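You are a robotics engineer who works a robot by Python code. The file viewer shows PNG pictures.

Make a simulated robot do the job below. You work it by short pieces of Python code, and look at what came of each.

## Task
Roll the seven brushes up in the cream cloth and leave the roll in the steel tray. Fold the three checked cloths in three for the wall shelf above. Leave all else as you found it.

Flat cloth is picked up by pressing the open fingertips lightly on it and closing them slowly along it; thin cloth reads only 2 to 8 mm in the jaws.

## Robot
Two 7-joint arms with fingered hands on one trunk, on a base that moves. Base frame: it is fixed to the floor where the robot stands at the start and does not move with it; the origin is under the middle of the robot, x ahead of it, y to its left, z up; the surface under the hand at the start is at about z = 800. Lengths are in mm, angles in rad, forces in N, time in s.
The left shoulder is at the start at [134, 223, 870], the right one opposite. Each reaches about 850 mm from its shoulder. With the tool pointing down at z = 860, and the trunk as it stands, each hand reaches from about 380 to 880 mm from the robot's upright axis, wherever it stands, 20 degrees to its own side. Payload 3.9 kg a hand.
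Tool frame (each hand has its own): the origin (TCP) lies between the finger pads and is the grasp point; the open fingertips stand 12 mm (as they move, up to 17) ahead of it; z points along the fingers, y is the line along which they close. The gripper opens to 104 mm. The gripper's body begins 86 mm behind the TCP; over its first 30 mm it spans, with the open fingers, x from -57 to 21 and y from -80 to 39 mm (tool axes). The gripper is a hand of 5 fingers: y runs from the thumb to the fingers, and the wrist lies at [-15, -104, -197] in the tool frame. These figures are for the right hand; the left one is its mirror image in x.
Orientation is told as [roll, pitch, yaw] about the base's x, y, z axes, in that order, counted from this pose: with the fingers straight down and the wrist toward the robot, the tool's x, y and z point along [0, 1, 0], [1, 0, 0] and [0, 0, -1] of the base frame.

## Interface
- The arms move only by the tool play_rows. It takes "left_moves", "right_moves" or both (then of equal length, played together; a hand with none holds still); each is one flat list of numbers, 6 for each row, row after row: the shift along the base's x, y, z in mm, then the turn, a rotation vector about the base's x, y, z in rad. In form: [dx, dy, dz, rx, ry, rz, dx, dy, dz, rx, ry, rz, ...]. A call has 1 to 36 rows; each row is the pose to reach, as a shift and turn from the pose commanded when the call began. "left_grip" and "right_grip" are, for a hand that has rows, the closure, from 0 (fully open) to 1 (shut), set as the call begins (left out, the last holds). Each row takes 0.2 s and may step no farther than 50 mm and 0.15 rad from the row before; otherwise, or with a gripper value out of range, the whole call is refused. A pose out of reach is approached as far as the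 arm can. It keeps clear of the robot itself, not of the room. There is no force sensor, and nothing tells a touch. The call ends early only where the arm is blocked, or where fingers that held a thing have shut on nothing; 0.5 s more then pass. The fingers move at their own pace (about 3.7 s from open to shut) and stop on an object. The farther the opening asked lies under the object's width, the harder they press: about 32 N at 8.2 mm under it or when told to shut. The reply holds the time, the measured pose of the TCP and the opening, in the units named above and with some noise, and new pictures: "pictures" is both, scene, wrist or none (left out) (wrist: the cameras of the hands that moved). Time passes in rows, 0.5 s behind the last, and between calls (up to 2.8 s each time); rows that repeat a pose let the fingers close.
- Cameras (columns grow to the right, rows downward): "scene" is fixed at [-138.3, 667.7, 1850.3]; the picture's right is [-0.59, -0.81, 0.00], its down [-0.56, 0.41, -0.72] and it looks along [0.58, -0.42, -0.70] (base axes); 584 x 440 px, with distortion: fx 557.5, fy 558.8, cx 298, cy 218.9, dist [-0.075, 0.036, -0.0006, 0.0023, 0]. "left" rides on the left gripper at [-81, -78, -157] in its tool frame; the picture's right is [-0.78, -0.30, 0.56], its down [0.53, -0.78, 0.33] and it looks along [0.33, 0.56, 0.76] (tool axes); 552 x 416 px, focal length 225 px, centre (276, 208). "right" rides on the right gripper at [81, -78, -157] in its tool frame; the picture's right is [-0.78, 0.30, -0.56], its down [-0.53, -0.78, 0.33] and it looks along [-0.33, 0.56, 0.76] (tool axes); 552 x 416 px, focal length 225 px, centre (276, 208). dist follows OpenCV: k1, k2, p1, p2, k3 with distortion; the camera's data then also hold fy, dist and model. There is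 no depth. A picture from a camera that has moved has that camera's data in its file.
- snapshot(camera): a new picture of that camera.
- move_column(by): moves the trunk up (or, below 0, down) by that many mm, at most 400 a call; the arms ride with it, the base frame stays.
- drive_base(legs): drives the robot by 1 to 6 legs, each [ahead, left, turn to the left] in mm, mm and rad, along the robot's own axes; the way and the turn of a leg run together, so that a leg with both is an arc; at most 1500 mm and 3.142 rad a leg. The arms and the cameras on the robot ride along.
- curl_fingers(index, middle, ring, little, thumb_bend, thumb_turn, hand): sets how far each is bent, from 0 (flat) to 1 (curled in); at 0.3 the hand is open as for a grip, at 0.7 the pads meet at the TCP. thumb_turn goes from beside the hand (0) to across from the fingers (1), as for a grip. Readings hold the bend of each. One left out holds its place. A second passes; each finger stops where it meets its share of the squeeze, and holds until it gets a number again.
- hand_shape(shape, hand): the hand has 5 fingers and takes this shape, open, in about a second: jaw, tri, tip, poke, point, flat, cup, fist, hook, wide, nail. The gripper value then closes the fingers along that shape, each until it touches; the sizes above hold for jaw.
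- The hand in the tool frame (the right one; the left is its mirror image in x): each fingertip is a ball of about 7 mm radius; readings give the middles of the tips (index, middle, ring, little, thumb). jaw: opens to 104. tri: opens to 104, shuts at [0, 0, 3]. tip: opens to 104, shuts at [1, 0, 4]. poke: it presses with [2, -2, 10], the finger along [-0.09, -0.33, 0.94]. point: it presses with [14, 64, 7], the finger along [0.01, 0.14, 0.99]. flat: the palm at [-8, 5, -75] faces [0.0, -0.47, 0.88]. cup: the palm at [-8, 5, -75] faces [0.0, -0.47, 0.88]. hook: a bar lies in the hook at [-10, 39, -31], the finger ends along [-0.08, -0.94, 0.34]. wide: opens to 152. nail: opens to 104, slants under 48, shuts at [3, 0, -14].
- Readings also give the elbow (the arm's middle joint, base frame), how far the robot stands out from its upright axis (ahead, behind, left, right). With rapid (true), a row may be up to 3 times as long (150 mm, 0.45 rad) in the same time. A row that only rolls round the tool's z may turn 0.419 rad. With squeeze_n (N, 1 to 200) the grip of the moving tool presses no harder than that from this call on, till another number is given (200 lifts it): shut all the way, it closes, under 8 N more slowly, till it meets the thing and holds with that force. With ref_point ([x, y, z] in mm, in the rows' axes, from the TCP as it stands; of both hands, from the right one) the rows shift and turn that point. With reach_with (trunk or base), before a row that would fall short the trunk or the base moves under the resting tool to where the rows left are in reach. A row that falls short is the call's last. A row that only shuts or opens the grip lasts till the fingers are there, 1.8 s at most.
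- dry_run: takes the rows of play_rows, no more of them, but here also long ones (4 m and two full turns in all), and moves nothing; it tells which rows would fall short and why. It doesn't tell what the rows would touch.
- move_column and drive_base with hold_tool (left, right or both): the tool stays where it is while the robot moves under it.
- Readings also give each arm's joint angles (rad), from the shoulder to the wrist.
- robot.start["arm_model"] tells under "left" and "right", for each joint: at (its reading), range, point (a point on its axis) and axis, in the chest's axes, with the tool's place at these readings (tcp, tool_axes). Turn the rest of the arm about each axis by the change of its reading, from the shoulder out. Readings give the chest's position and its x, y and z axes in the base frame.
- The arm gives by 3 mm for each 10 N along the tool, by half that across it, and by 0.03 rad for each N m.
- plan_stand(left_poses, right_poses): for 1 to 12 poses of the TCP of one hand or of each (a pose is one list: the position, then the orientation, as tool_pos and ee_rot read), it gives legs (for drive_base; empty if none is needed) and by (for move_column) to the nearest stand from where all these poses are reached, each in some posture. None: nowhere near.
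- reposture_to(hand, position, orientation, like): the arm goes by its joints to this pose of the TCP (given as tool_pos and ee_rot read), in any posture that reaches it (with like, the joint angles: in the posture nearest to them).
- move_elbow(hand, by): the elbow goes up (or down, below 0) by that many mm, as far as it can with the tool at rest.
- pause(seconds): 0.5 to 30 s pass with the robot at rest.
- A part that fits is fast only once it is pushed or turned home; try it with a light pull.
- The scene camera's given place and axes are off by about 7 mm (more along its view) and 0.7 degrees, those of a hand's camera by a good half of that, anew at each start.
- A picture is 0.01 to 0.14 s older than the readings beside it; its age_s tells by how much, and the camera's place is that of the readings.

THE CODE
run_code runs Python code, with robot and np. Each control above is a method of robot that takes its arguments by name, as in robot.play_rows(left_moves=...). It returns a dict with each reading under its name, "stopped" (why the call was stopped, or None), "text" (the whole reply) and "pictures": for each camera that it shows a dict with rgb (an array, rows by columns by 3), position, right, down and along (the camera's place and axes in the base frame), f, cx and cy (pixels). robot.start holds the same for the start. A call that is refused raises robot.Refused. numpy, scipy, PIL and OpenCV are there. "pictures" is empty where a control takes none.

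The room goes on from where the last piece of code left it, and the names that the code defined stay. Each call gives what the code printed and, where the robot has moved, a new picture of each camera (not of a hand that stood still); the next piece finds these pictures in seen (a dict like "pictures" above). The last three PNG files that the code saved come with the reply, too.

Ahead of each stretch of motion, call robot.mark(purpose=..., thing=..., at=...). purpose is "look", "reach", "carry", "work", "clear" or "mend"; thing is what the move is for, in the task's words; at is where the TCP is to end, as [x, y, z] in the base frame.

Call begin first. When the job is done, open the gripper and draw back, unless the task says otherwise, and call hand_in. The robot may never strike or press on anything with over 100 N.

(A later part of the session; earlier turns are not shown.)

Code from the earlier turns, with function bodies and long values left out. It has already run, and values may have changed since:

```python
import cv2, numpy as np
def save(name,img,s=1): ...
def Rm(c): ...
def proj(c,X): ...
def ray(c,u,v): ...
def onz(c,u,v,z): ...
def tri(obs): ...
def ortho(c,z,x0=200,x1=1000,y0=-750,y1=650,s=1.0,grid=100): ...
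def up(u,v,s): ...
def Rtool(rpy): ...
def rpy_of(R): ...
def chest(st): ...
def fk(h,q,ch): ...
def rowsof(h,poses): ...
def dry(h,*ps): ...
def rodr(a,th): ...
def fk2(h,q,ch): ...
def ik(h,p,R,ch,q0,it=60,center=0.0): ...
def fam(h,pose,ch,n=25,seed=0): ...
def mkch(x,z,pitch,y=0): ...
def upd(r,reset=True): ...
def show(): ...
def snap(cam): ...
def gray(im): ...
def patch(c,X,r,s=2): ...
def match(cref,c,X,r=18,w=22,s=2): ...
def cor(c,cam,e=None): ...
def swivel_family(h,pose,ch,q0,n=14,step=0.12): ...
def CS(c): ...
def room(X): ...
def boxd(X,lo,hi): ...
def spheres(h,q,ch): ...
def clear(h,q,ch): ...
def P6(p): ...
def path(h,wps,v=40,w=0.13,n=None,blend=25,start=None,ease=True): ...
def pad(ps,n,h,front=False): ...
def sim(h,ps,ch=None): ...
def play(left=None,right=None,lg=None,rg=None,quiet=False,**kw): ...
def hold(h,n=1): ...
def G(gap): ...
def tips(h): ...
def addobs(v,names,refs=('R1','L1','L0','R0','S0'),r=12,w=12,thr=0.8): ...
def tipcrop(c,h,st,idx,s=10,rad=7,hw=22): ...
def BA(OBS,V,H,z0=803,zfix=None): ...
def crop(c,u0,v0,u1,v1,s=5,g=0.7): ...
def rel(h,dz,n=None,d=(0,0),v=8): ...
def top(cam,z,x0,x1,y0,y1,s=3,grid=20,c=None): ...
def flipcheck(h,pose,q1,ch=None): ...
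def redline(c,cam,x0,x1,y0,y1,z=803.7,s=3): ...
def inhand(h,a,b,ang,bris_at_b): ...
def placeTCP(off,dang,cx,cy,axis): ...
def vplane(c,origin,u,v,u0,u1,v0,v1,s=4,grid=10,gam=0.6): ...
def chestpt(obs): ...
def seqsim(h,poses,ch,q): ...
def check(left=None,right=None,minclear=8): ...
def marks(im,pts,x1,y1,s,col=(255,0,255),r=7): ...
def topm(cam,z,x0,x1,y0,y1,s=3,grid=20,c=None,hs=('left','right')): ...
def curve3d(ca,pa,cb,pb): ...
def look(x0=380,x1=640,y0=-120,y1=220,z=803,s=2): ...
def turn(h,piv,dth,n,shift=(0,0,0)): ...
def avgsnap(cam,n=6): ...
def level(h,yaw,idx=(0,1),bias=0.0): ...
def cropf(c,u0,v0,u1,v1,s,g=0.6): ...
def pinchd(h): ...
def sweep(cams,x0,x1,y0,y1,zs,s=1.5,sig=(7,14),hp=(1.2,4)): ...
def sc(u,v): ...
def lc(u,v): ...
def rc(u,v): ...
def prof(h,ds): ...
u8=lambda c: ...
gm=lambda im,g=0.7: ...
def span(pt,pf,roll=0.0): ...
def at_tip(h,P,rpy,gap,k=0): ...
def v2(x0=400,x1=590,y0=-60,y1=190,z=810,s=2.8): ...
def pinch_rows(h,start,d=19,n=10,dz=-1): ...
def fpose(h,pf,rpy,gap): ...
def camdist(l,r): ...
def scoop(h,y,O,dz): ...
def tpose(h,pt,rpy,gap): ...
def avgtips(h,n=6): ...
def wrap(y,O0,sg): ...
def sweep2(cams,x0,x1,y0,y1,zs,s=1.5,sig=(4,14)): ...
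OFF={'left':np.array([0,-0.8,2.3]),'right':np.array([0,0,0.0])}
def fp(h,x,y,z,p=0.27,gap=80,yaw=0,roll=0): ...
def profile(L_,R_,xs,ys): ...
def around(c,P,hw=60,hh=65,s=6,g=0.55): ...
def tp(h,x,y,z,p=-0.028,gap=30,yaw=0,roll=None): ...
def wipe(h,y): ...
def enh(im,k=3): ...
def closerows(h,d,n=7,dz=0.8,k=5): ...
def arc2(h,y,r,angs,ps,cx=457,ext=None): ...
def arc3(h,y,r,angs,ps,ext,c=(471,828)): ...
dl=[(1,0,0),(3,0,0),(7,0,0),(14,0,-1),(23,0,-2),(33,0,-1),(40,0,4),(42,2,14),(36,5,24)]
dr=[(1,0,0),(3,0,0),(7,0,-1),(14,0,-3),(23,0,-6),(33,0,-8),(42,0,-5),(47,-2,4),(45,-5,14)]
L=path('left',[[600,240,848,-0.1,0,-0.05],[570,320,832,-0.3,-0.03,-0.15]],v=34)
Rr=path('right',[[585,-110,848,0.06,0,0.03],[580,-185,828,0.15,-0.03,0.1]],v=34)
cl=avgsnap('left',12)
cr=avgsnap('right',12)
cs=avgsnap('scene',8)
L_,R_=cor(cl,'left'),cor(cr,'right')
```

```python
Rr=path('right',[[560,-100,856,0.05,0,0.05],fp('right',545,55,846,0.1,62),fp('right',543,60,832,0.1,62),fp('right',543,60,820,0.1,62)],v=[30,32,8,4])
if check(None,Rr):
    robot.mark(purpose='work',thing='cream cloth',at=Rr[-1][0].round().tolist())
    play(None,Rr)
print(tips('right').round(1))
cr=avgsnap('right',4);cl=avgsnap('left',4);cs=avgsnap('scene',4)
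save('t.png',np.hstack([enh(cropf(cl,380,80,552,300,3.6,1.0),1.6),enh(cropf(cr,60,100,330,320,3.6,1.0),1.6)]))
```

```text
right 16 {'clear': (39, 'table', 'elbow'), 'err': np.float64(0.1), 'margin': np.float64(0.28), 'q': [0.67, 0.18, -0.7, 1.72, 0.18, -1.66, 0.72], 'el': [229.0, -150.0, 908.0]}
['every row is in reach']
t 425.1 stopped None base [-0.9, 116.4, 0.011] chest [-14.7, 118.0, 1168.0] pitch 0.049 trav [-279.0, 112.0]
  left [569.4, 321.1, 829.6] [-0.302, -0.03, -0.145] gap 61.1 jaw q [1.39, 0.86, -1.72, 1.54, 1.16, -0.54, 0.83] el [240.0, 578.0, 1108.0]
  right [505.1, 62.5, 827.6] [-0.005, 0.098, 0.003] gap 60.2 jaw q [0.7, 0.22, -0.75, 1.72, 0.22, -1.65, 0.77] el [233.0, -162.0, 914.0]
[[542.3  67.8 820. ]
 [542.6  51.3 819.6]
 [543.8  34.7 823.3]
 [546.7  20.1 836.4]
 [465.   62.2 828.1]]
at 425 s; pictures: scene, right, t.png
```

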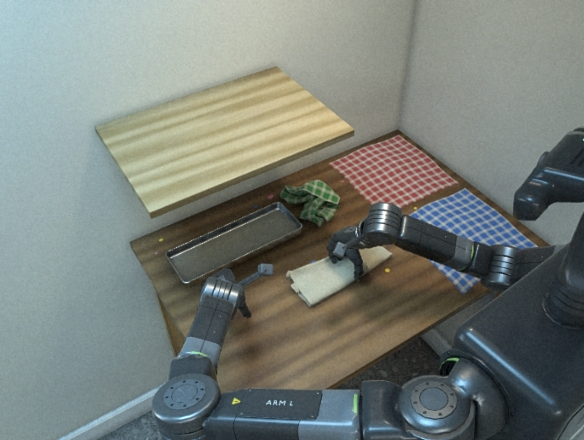

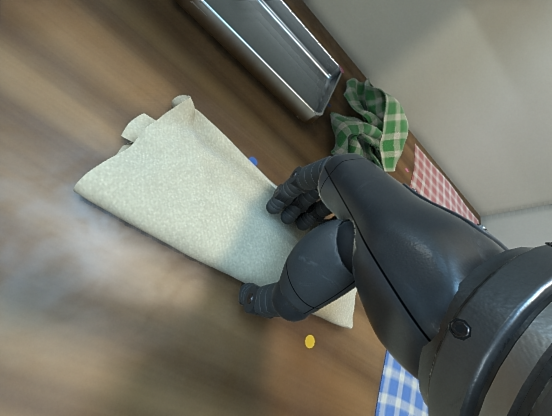

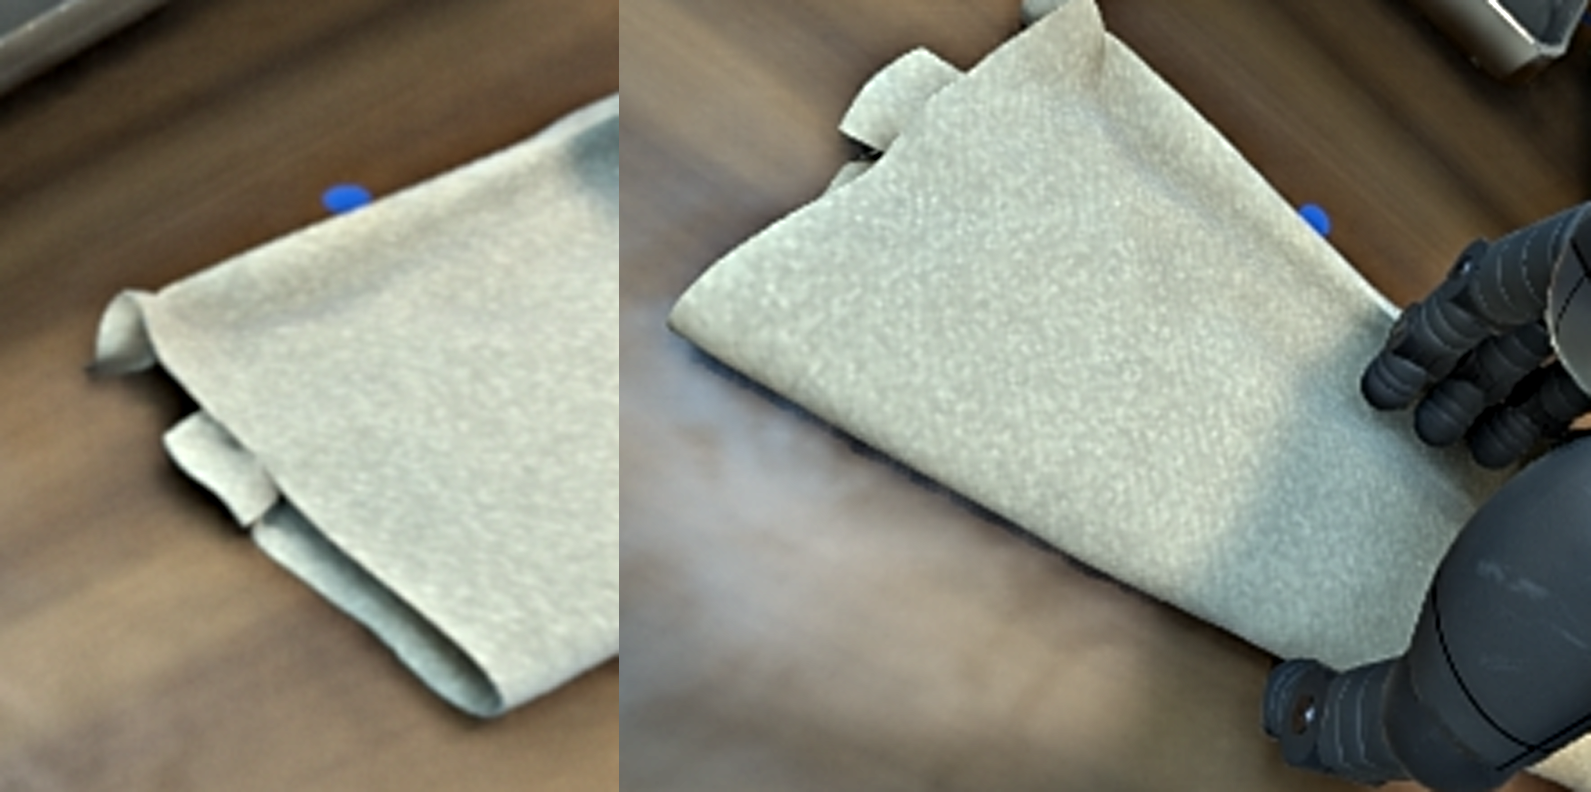

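```python
play(None,[fp('right',543,60,z,0.06,62) for z in (816,812,809,807.5)])
print(tips('right').round(1))
cr=avgsnap('right',4);cl=avgsnap('left',4);cs=avgsnap('scene',4)
save('t.png',np.hstack([enh(cropf(cl,380,80,552,300,3.6,1.0),1.6),enh(cropf(cr,60,80,330,300,3.6,1.0),1.6)]))
```

```text
t 426.3 stopped None base [-1.0, 116.4, 0.011] chest [-16.8, 118.0, 1168.1] pitch 0.047 trav [-279.0, 112.0]
  left [568.4, 321.1, 829.9] [-0.302, -0.03, -0.145] gap 61.1 jaw q [1.39, 0.86, -1.72, 1.54, 1.16, -0.54, 0.83] el [240.0, 578.0, 1108.0]
  right [506.2, 63.6, 822.5] [0.005, 0.037, 0.005] gap 59.8 jaw q [0.66, 0.24, -0.76, 1.74, 0.18, -1.58, 0.79] el [224.0, -166.0, 908.0]
[[543.3  70.3 817.4]
 [542.8  53.  818.2]
 [545.1  35.9 820.3]
 [547.2  21.1 833.4]
 [466.1  63.2 820.6]]
at 426 s; pictures: scene, right, t.png
```

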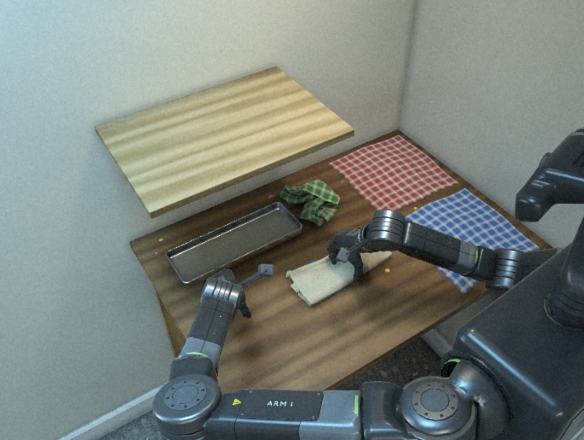

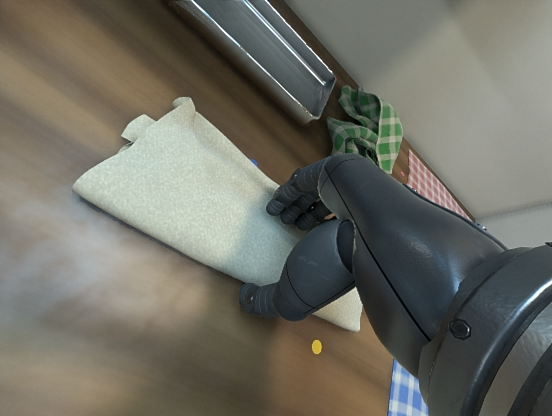

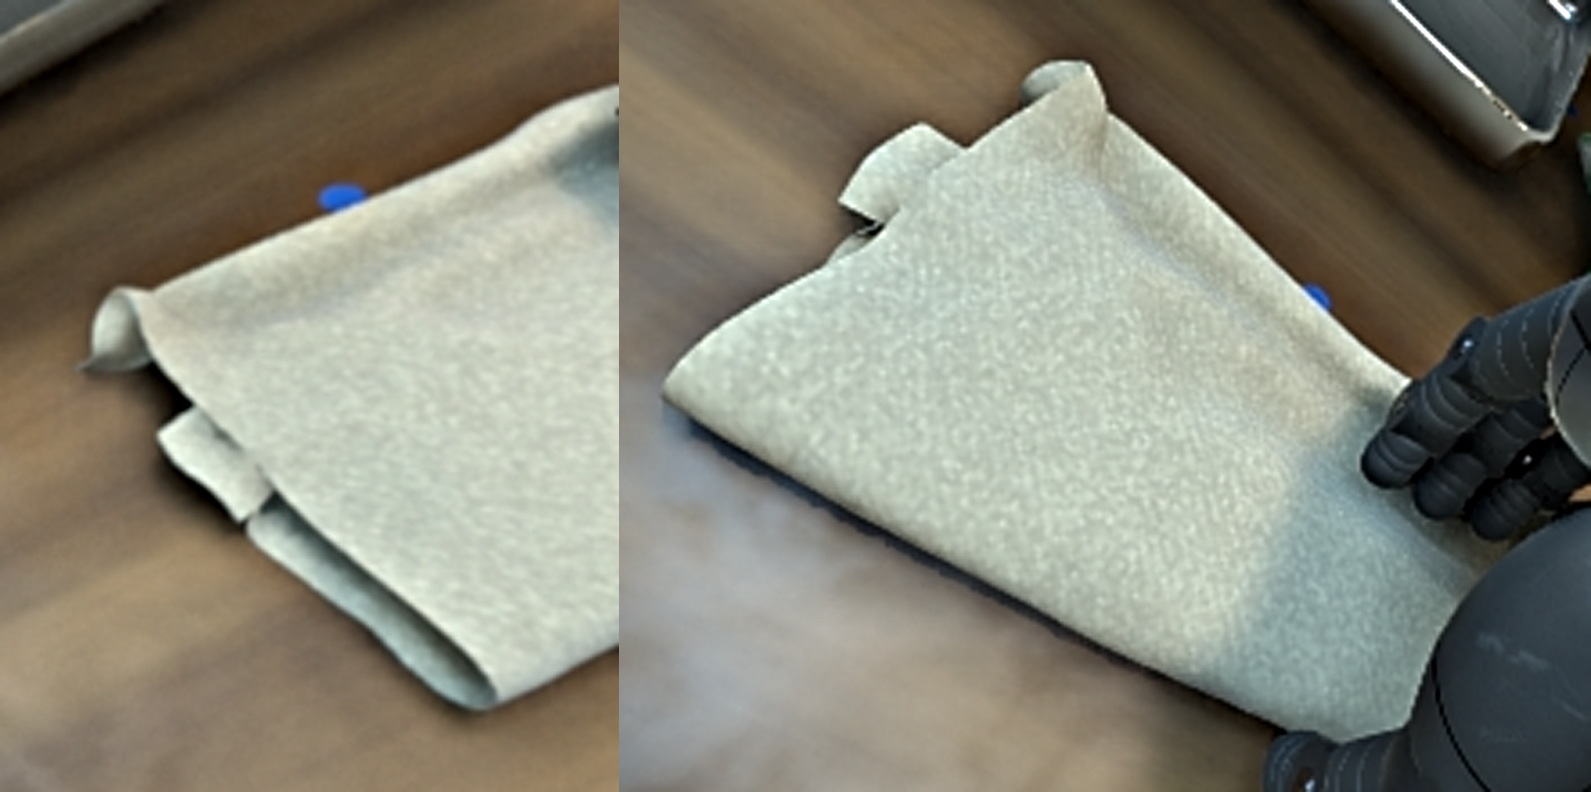

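```python
(Pl,Rl),gl=span([556,166,816],[596,166,812],0);(Pr,Rg),gr=span([540,-40,818],[579,-40,813],0)
Pl=Pl+OFF['left']
Rr=path('right',[fp('right',543,58,834,0.06,55),[535,10,852,0,0.08,0],(Pr+[0,0,26],Rg),(Pr+[0,0,6],Rg),(Pr,Rg)],v=[10,24,24,10,4],n=17)
L=path('left',[[574,300,848,-0.25,0,-0.12],[577,210,852,-0.05,0.05,0],(Pl+[0,0,24],Rl),(Pl+[0,0,6],Rl),(Pl,Rl)],v=[8,20,24,10,4],n=17)
print(camdist(L,Rr),gl,gr)
if check(L,Rr):
    robot.mark(purpose='mend',thing='cream cloth',at=Pl.round().tolist())
    play(L,Rr,lg=G(gl),rg=G(gr),quiet=True)
print(tips('left').round(1)[[0,1,4]],tips('right').round(1)[[0,1,4]])
cl=avgsnap('left',3);cr=avgsnap('right',3)
save('t.png',np.hstack([enh(cropf(cl,240,170,420,340,4.2,1.0),1.6),enh(cropf(cr,130,170,310,340,4.2,1.0),1.6)]))
```

```text
44.83277785766161 26.19950248448356 25.319206502675
left 17 {'clear': (54, 'table', 'knuck'), 'err': np.float64(0.4), 'margin': np.float64(0.72), 'q': [1.45, 0.32, -1.77, 1.38, 0.88, -1.08, 1.3], 'el': [331.0, 427.0, 1107.0]}
right 17 {'clear': (41, 'table', 'elbow'), 'err': np.float64(0.3), 'margin': np.float64(0.36), 'q': [0.72, 0.38, -0.61, 1.58, 0.38, -1.47, 0.58], 'el': [233.0, -213.0, 932.0]}
['every row is in reach']
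[[595.4 159.3 812.7]
 [595.9 175.8 811.8]
 [554.  165.1 816.5]] [[579.2 -34.3 812.9]
 [579.4 -50.8 812.9]
 [538.4 -40.2 818.4]]
at 431 s; pictures: scene, right, left, t.png
```

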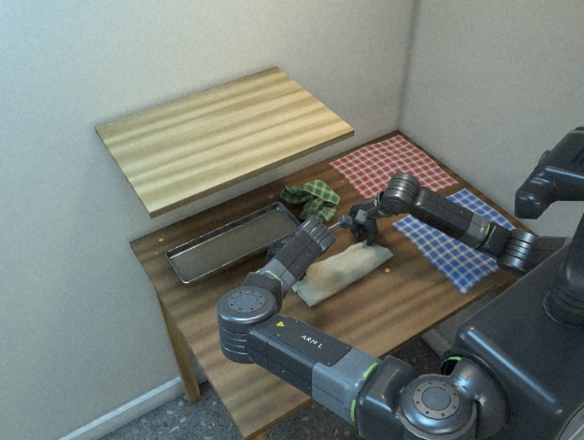

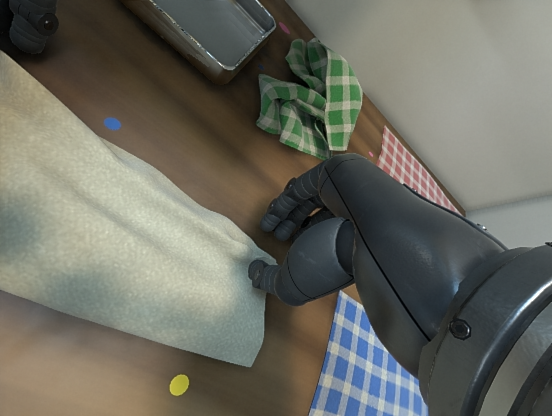

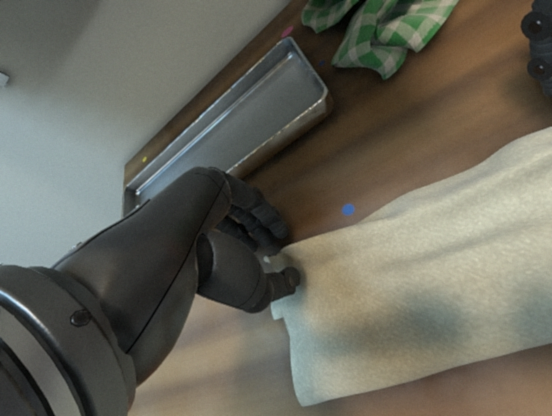

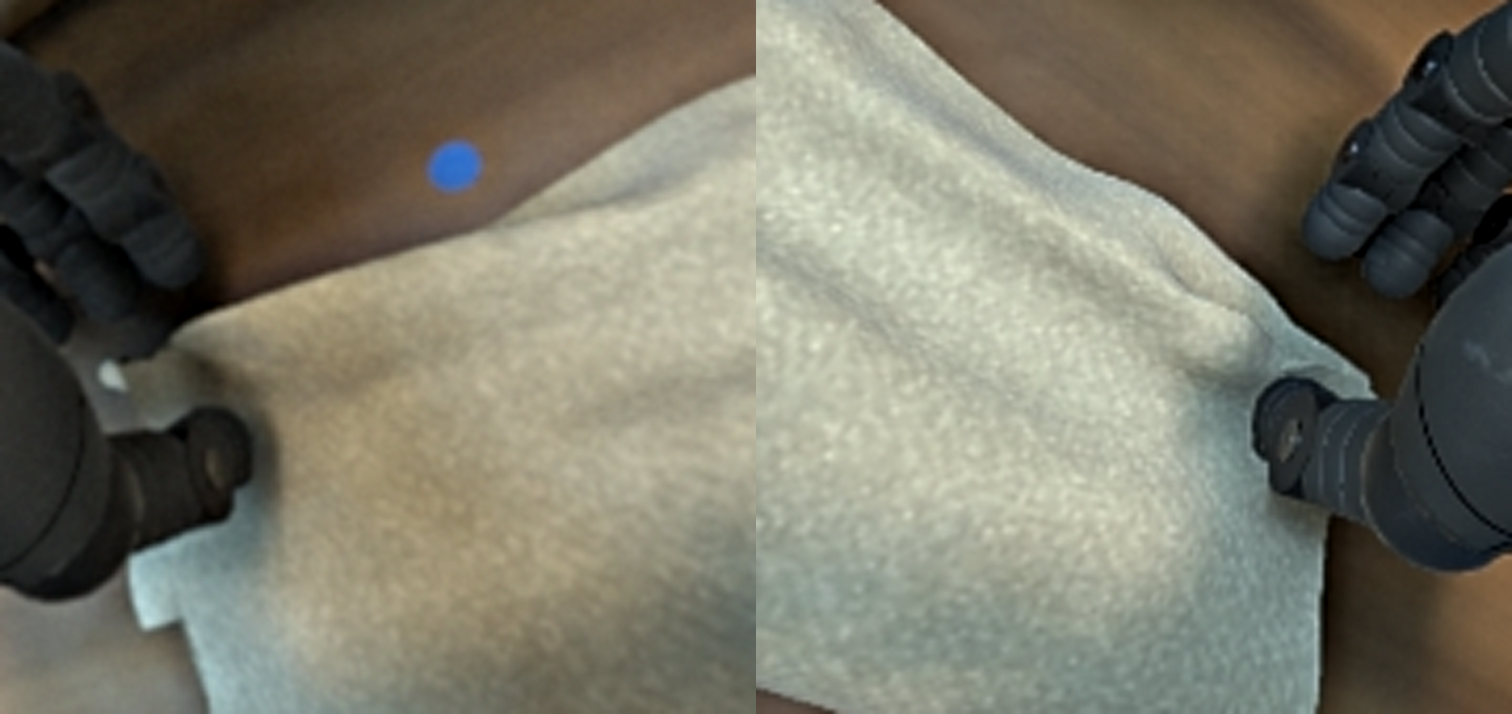

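```python
L_=avgsnap('left');R_=avgsnap('right');S_=avgsnap('scene')
save('a.png',gm(u8(L_)),2);save('b.png',gm(u8(R_)),2);save('c.png',gm(u8(S_)),2)
show()
```

```text
Traceback (most recent call last):
  File "code207", line 3, in <module>
    save('a.png',gm(u8(L_)),2);save('b.png',gm(u8(R_)),2);save('c.png',gm(u8(S_)),2)
                 ~~^^^^^^^^
  File "code102", line 2, in <lambda>
    gm=lambda im,g=0.7:(255*(im/255.)**g).astype(np.uint8)
                             ~~^~~~~
TypeError: unsupported operand type(s) for /: 'dict' and 'float'
at 431 s; pictures: none, as the robot has not moved
```

```python
save('a.png',gm(u8(L_)['rgb']),2);save('b.png',gm(u8(R_)['rgb']),2);save('c.png',gm(u8(S_)['rgb']),2)
show()
```

```text
t 430.8 stopped None base [-0.9, 116.4, 0.011] chest [-14.6, 116.3, 1168.8] pitch 0.048 trav [-279.0, 112.0]
  left [575.4, 165.0, 817.7] [-0.004, 0.068, 0.003] gap 25.0 jaw q [1.43, 0.32, -1.75, 1.39, 0.86, -1.09, 1.31] el [330.0, 429.0, 1101.0]
  right [559.8, -40.5, 818.9] [-0.002, 0.093, 0.003] gap 24.6 jaw q [0.71, 0.37, -0.6, 1.58, 0.36, -1.47, 0.57] el [230.0, -212.0, 930.0]
at 431 s; pictures: a.png, b.png, c.png
```

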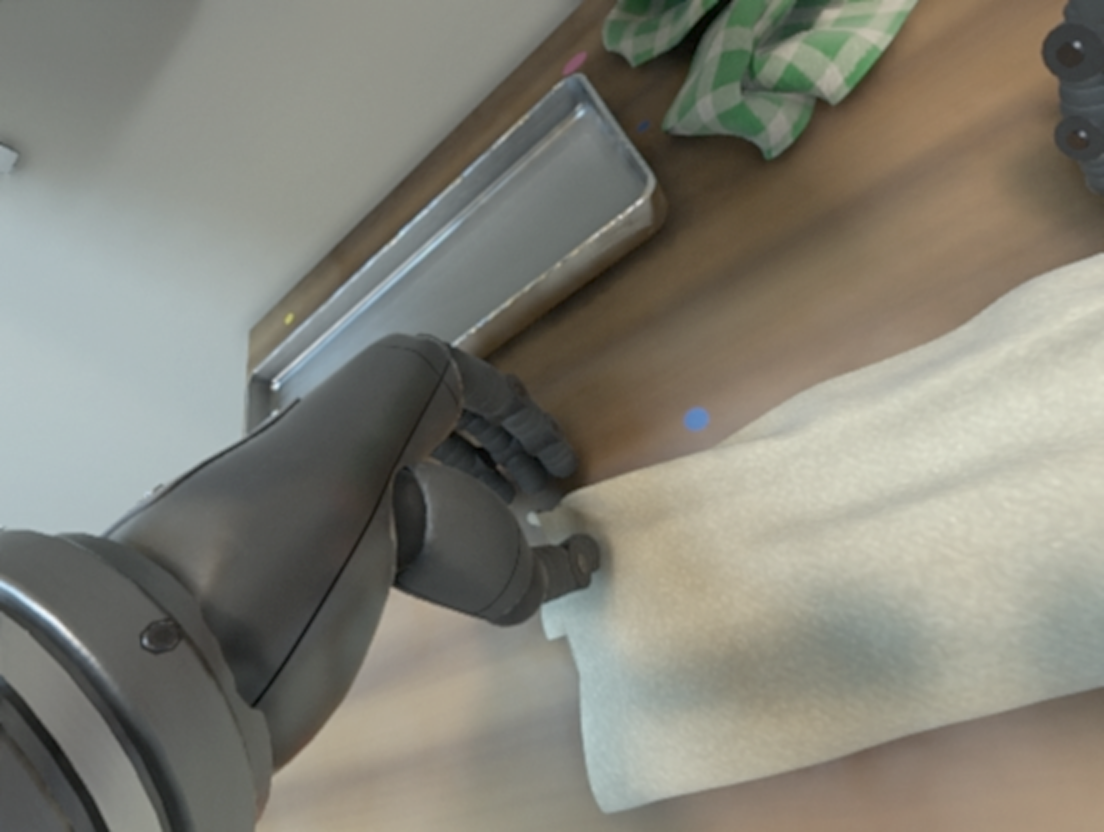

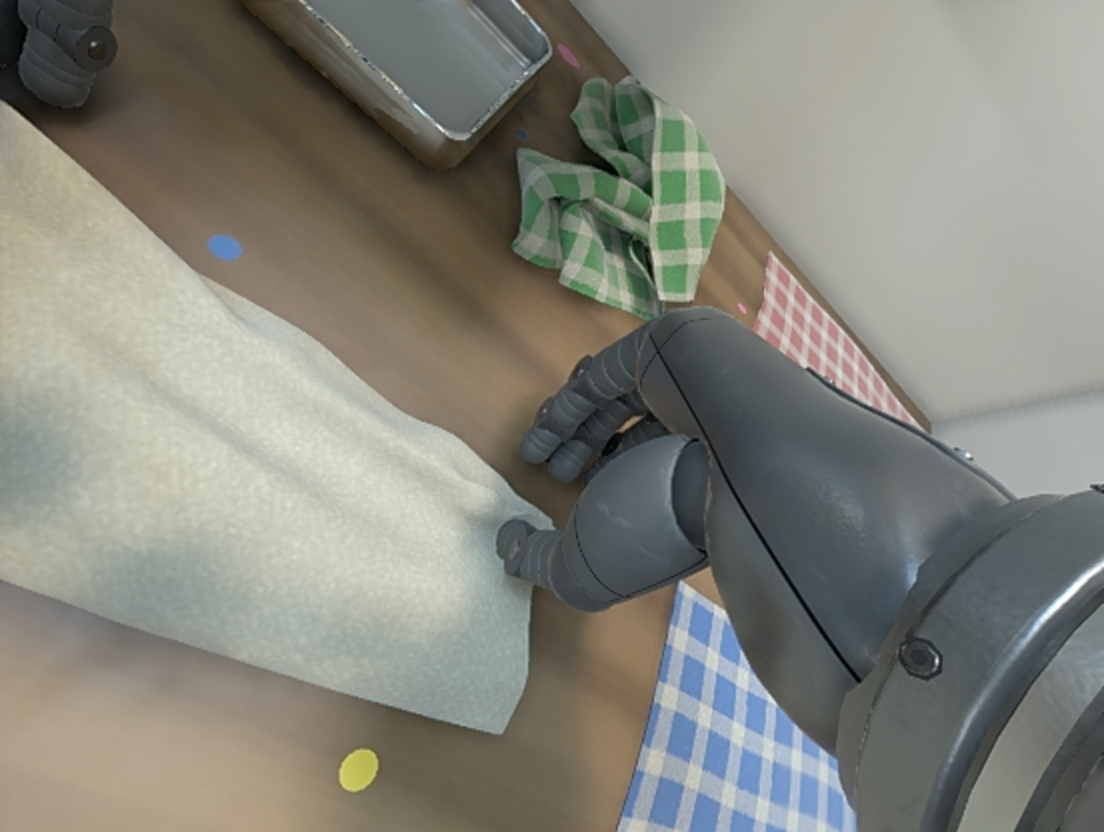

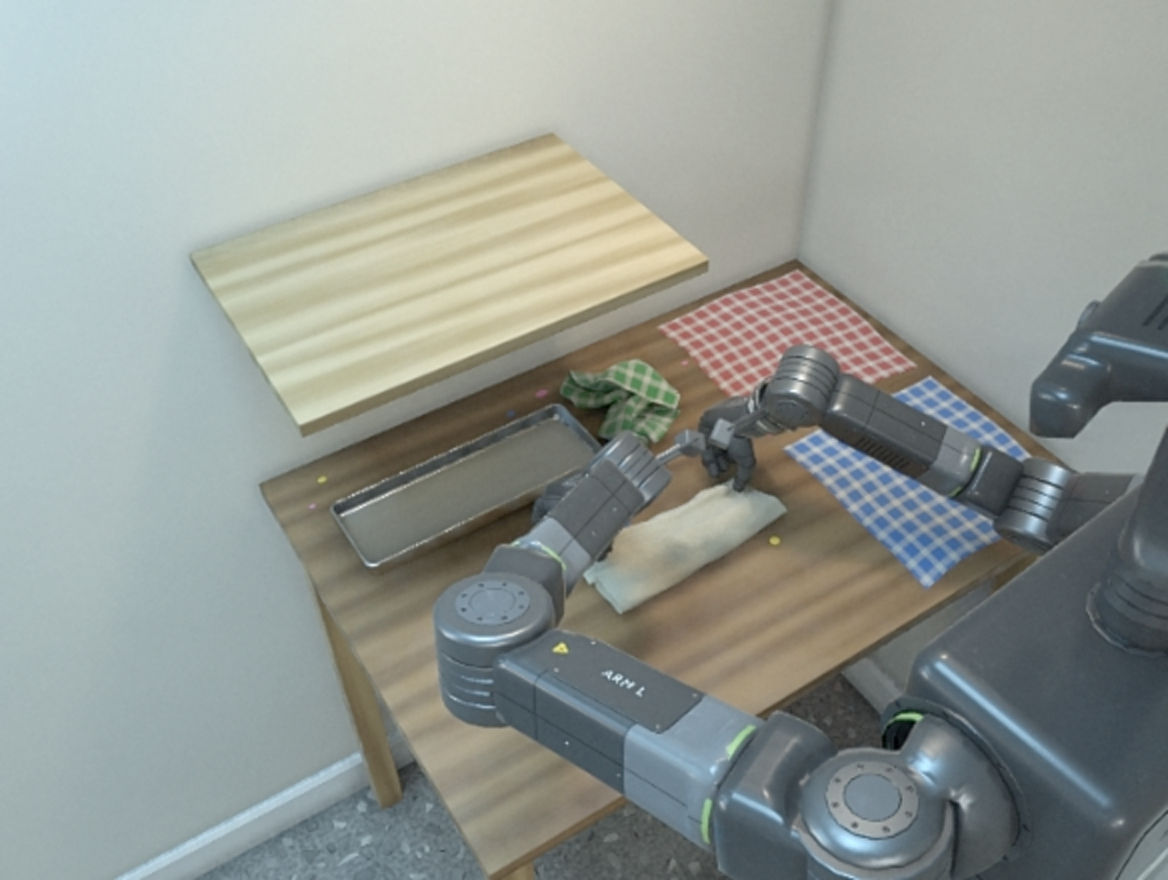

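```python
robot.mark(purpose='mend',thing='cream cloth (open the loose outer flap)',at=[380,165,816])
l=closerows('left',1,7,dz=0.0,k=5);r=closerows('right',-6,7,dz=-0.5,k=5)
play(l,r,lg=1,rg=1,squeeze_n=12)
print(pinchd('left'),pinchd('right'));print(tips('left').round(1),tips('right').round(1))
```

```text
t 432.7 stopped None base [-0.9, 116.4, 0.011] chest [-15.4, 116.4, 1168.8] pitch 0.048 trav [-279.0, 112.0]
  left [576.0, 164.9, 817.4] [-0.004, 0.068, 0.003] gap 0.0 jaw q [1.43, 0.32, -1.75, 1.38, 0.86, -1.08, 1.31] el [331.0, 428.0, 1101.0]
  right [554.4, -39.9, 821.4] [-0.002, 0.091, 0.003] gap 0.0 jaw q [0.7, 0.38, -0.6, 1.61, 0.36, -1.48, 0.58] el [228.0, -214.0, 928.0]
[13.7 14.5] [12.6 16.8]
[[581.3 159.1 811.7]
 [579.8 174.6 813.1]
 [575.8 193.  816.2]
 [579.  208.2 829.4]
 [569.2 164.8 814.4]] [[556.4 -32.8 817.8]
 [557.6 -51.9 814.7]
 [554.3 -67.1 821.8]
 [558.2 -82.6 832.8]
 [546.2 -40.1 818.2]]
at 433 s; pictures: scene, right, left
```

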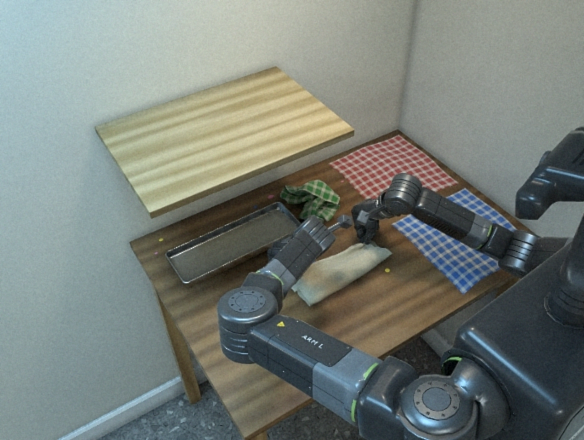

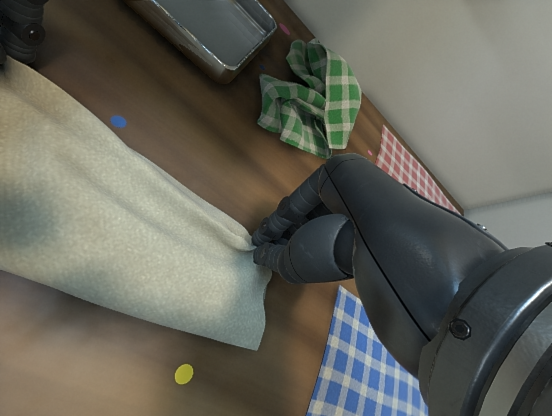

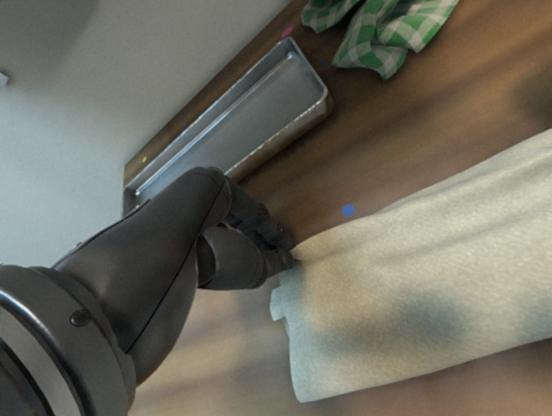

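```python
l=path('left',[[570,165,832,0,0.06,0],[558,165,850,0,0.05,0]],v=12,n=4)
r=path('right',[[551,-41,832,0,0.08,0],[542,-42,846,0,0.06,0]],v=12,n=4)
play(l,r)
print(pinchd('left'),pinchd('right'))
_=v2(440,620,-80,210,815,2.6)
```

```text
t 434.2 stopped None base [-0.9, 116.4, 0.011] chest [-14.5, 116.3, 1169.0] pitch 0.048 trav [-279.0, 112.0]
  left [557.5, 165.1, 847.8] [0.0, 0.056, 0.004] gap 0.0 jaw q [1.49, 0.37, -1.75, 1.52, 0.86, -1.16, 1.37] el [329.0, 443.0, 1120.0]
  right [542.0, -41.8, 845.7] [0.0, 0.065, 0.003] gap 0.0 jaw q [0.7, 0.41, -0.6, 1.72, 0.38, -1.54, 0.61] el [225.0, -225.0, 931.0]
[13.5 14.3] [13.3 14.7]
at 434 s; pictures: scene, right, left, t.png, t3.png, s.png
```

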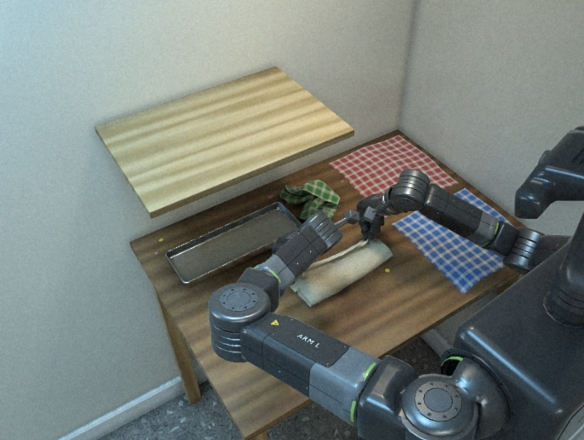

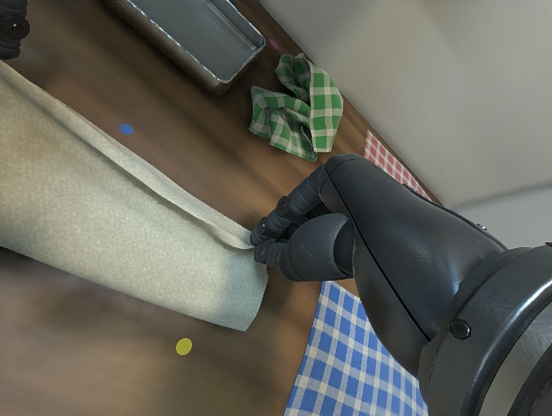

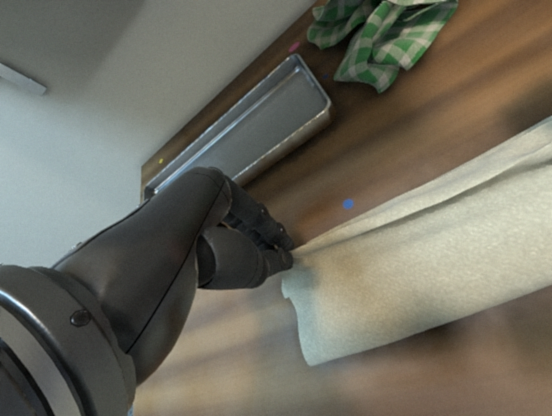

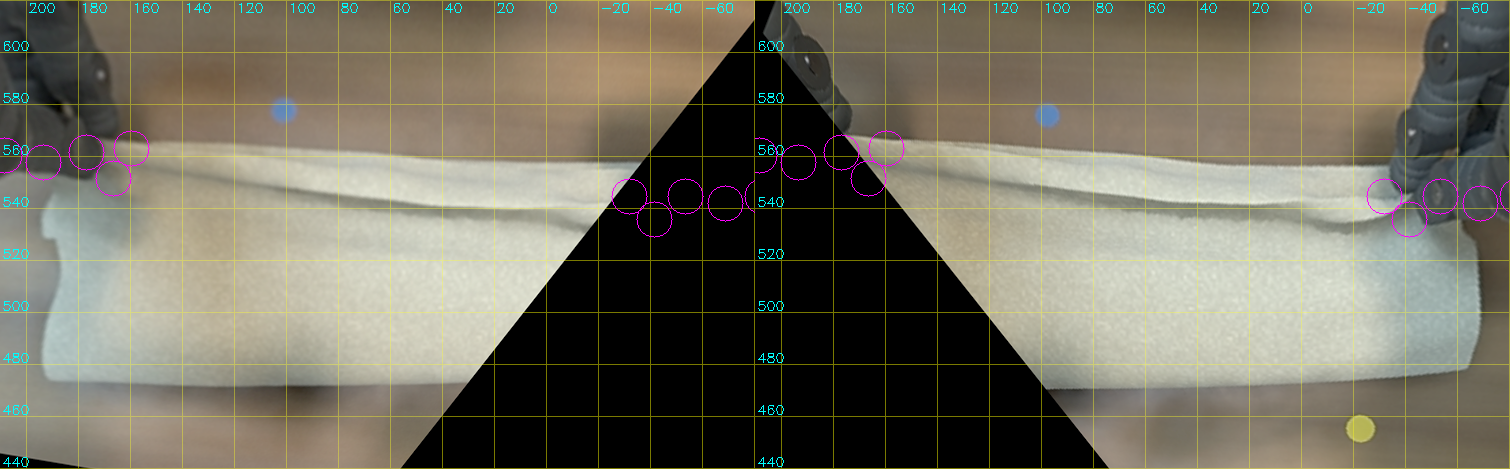

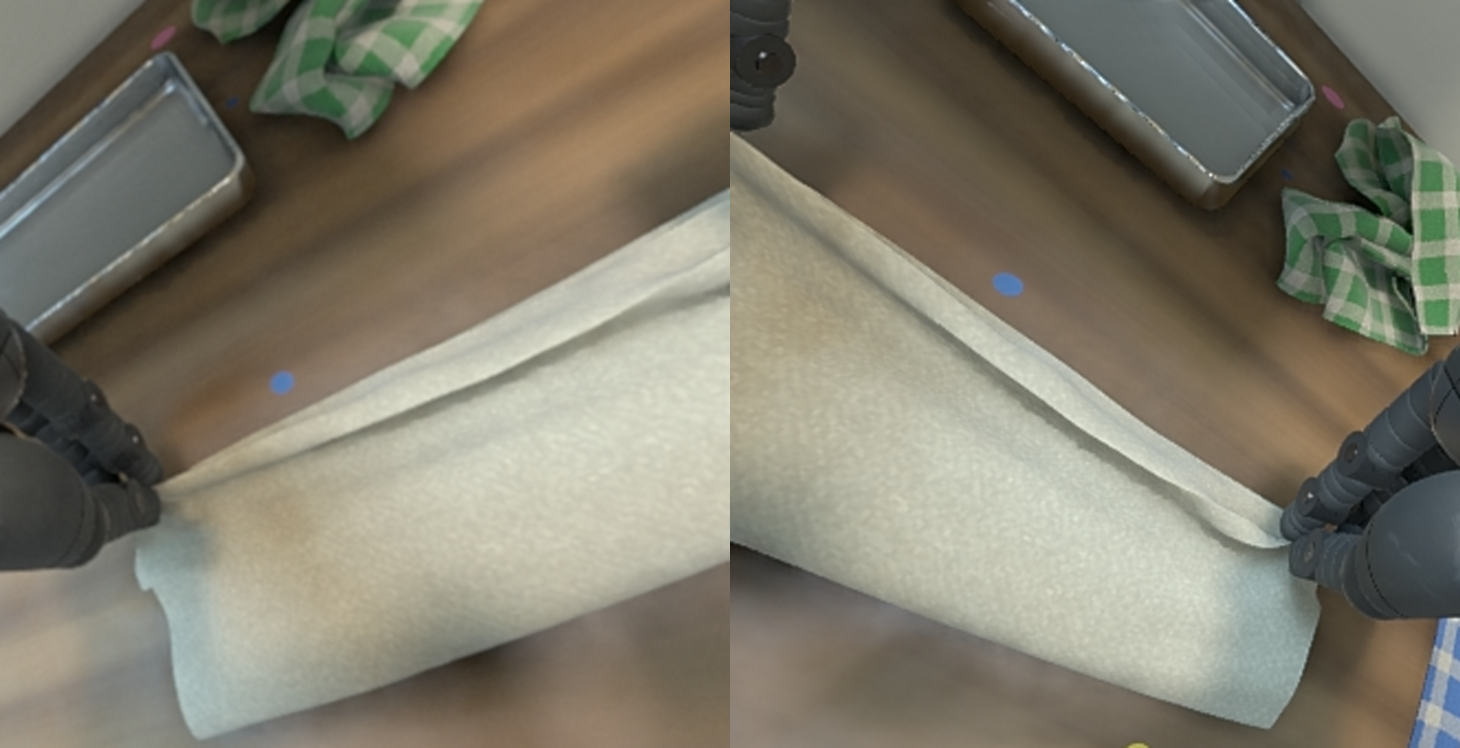

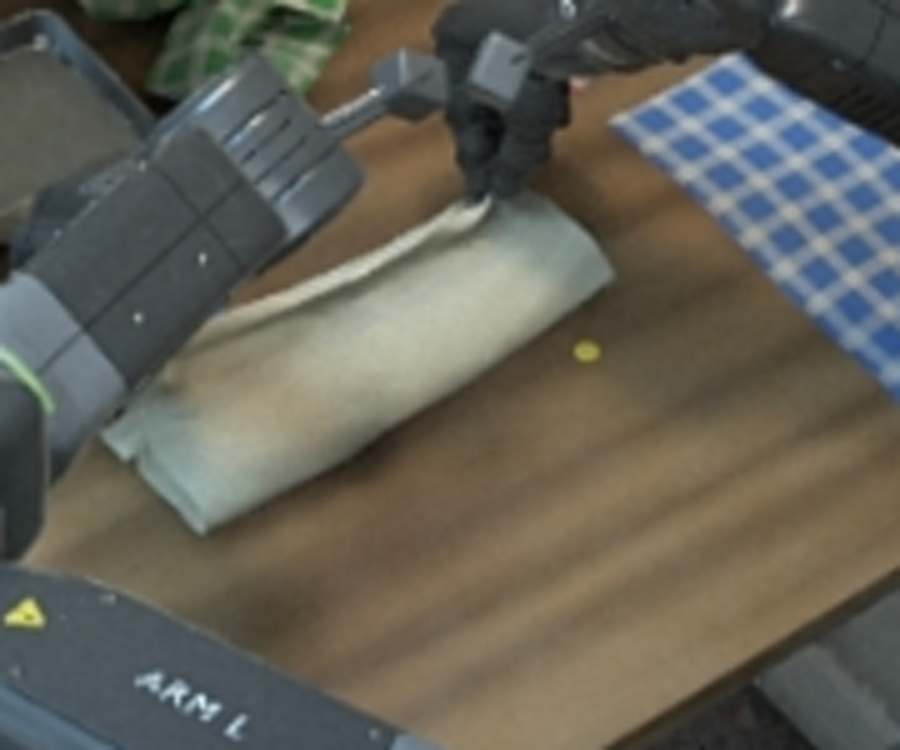

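```python
Lw=[[535,165,878,0,0.03,0],[500,165,898,0,0.03,0],[460,165,900,0,0.06,0],[420,165,882,0,0.12,0],[390,165,850,0,0.18,0],[376,165,822,0,0.2,0]]
Rw=[[524,-43,868,0,0.04,0],[496,-44,884,0,0.04,0],[462,-44,886,0,0.07,0],[428,-44,870,0,0.12,0],[403,-44,844,0,0.18,0],[391,-44,820,0,0.2,0]]
l=path('left',Lw,v=24,n=14);r=path('right',Rw,v=24,n=14)
print(camdist(l,r));ok=check(l,r)
```

```text
47.44171781311582
left 14 {'clear': (53, 'table', 'knuck'), 'err': np.float64(0.3), 'margin': np.float64(0.44), 'q': [1.43, 0.48, -1.82, 2.08, 0.81, -1.42, 1.72], 'el': [314.0, 475.0, 1104.0]}
right 14 {'clear': (51, 'table', 'knuck'), 'err': np.float64(0.4), 'margin': np.float64(0.18), 'q': [0.41, 0.54, -0.58, 2.17, 0.4, -1.77, 0.77], 'el': [148.0, -263.0, 901.0]}
['every row is in reach']
at 434 s; pictures: scene
```

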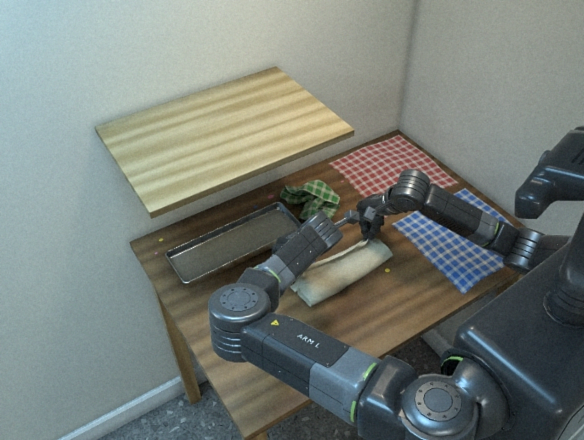

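```python
play(l,r)
print(pinchd('left'),pinchd('right'))
_=v2(350,600,-80,210,808,2.6)
```

```text
t 437.4 stopped None base [-0.9, 116.4, 0.011] chest [-15.8, 116.3, 1169.2] pitch 0.047 trav [-279.0, 112.0]
  left [375.6, 164.9, 820.2] [0.0, 0.199, 0.002] gap 0.0 jaw q [1.42, 0.47, -1.82, 2.07, 0.79, -1.41, 1.73] el [313.0, 475.0, 1100.0]
  right [391.1, -43.8, 819.9] [-0.002, 0.199, 0.002] gap 0.0 jaw q [0.4, 0.53, -0.58, 2.16, 0.38, -1.76, 0.76] el [144.0, -261.0, 900.0]
[13.5 14.3] [13.3 14.7]
at 437 s; pictures: scene, right, left, t.png, t3.png, s.png
```

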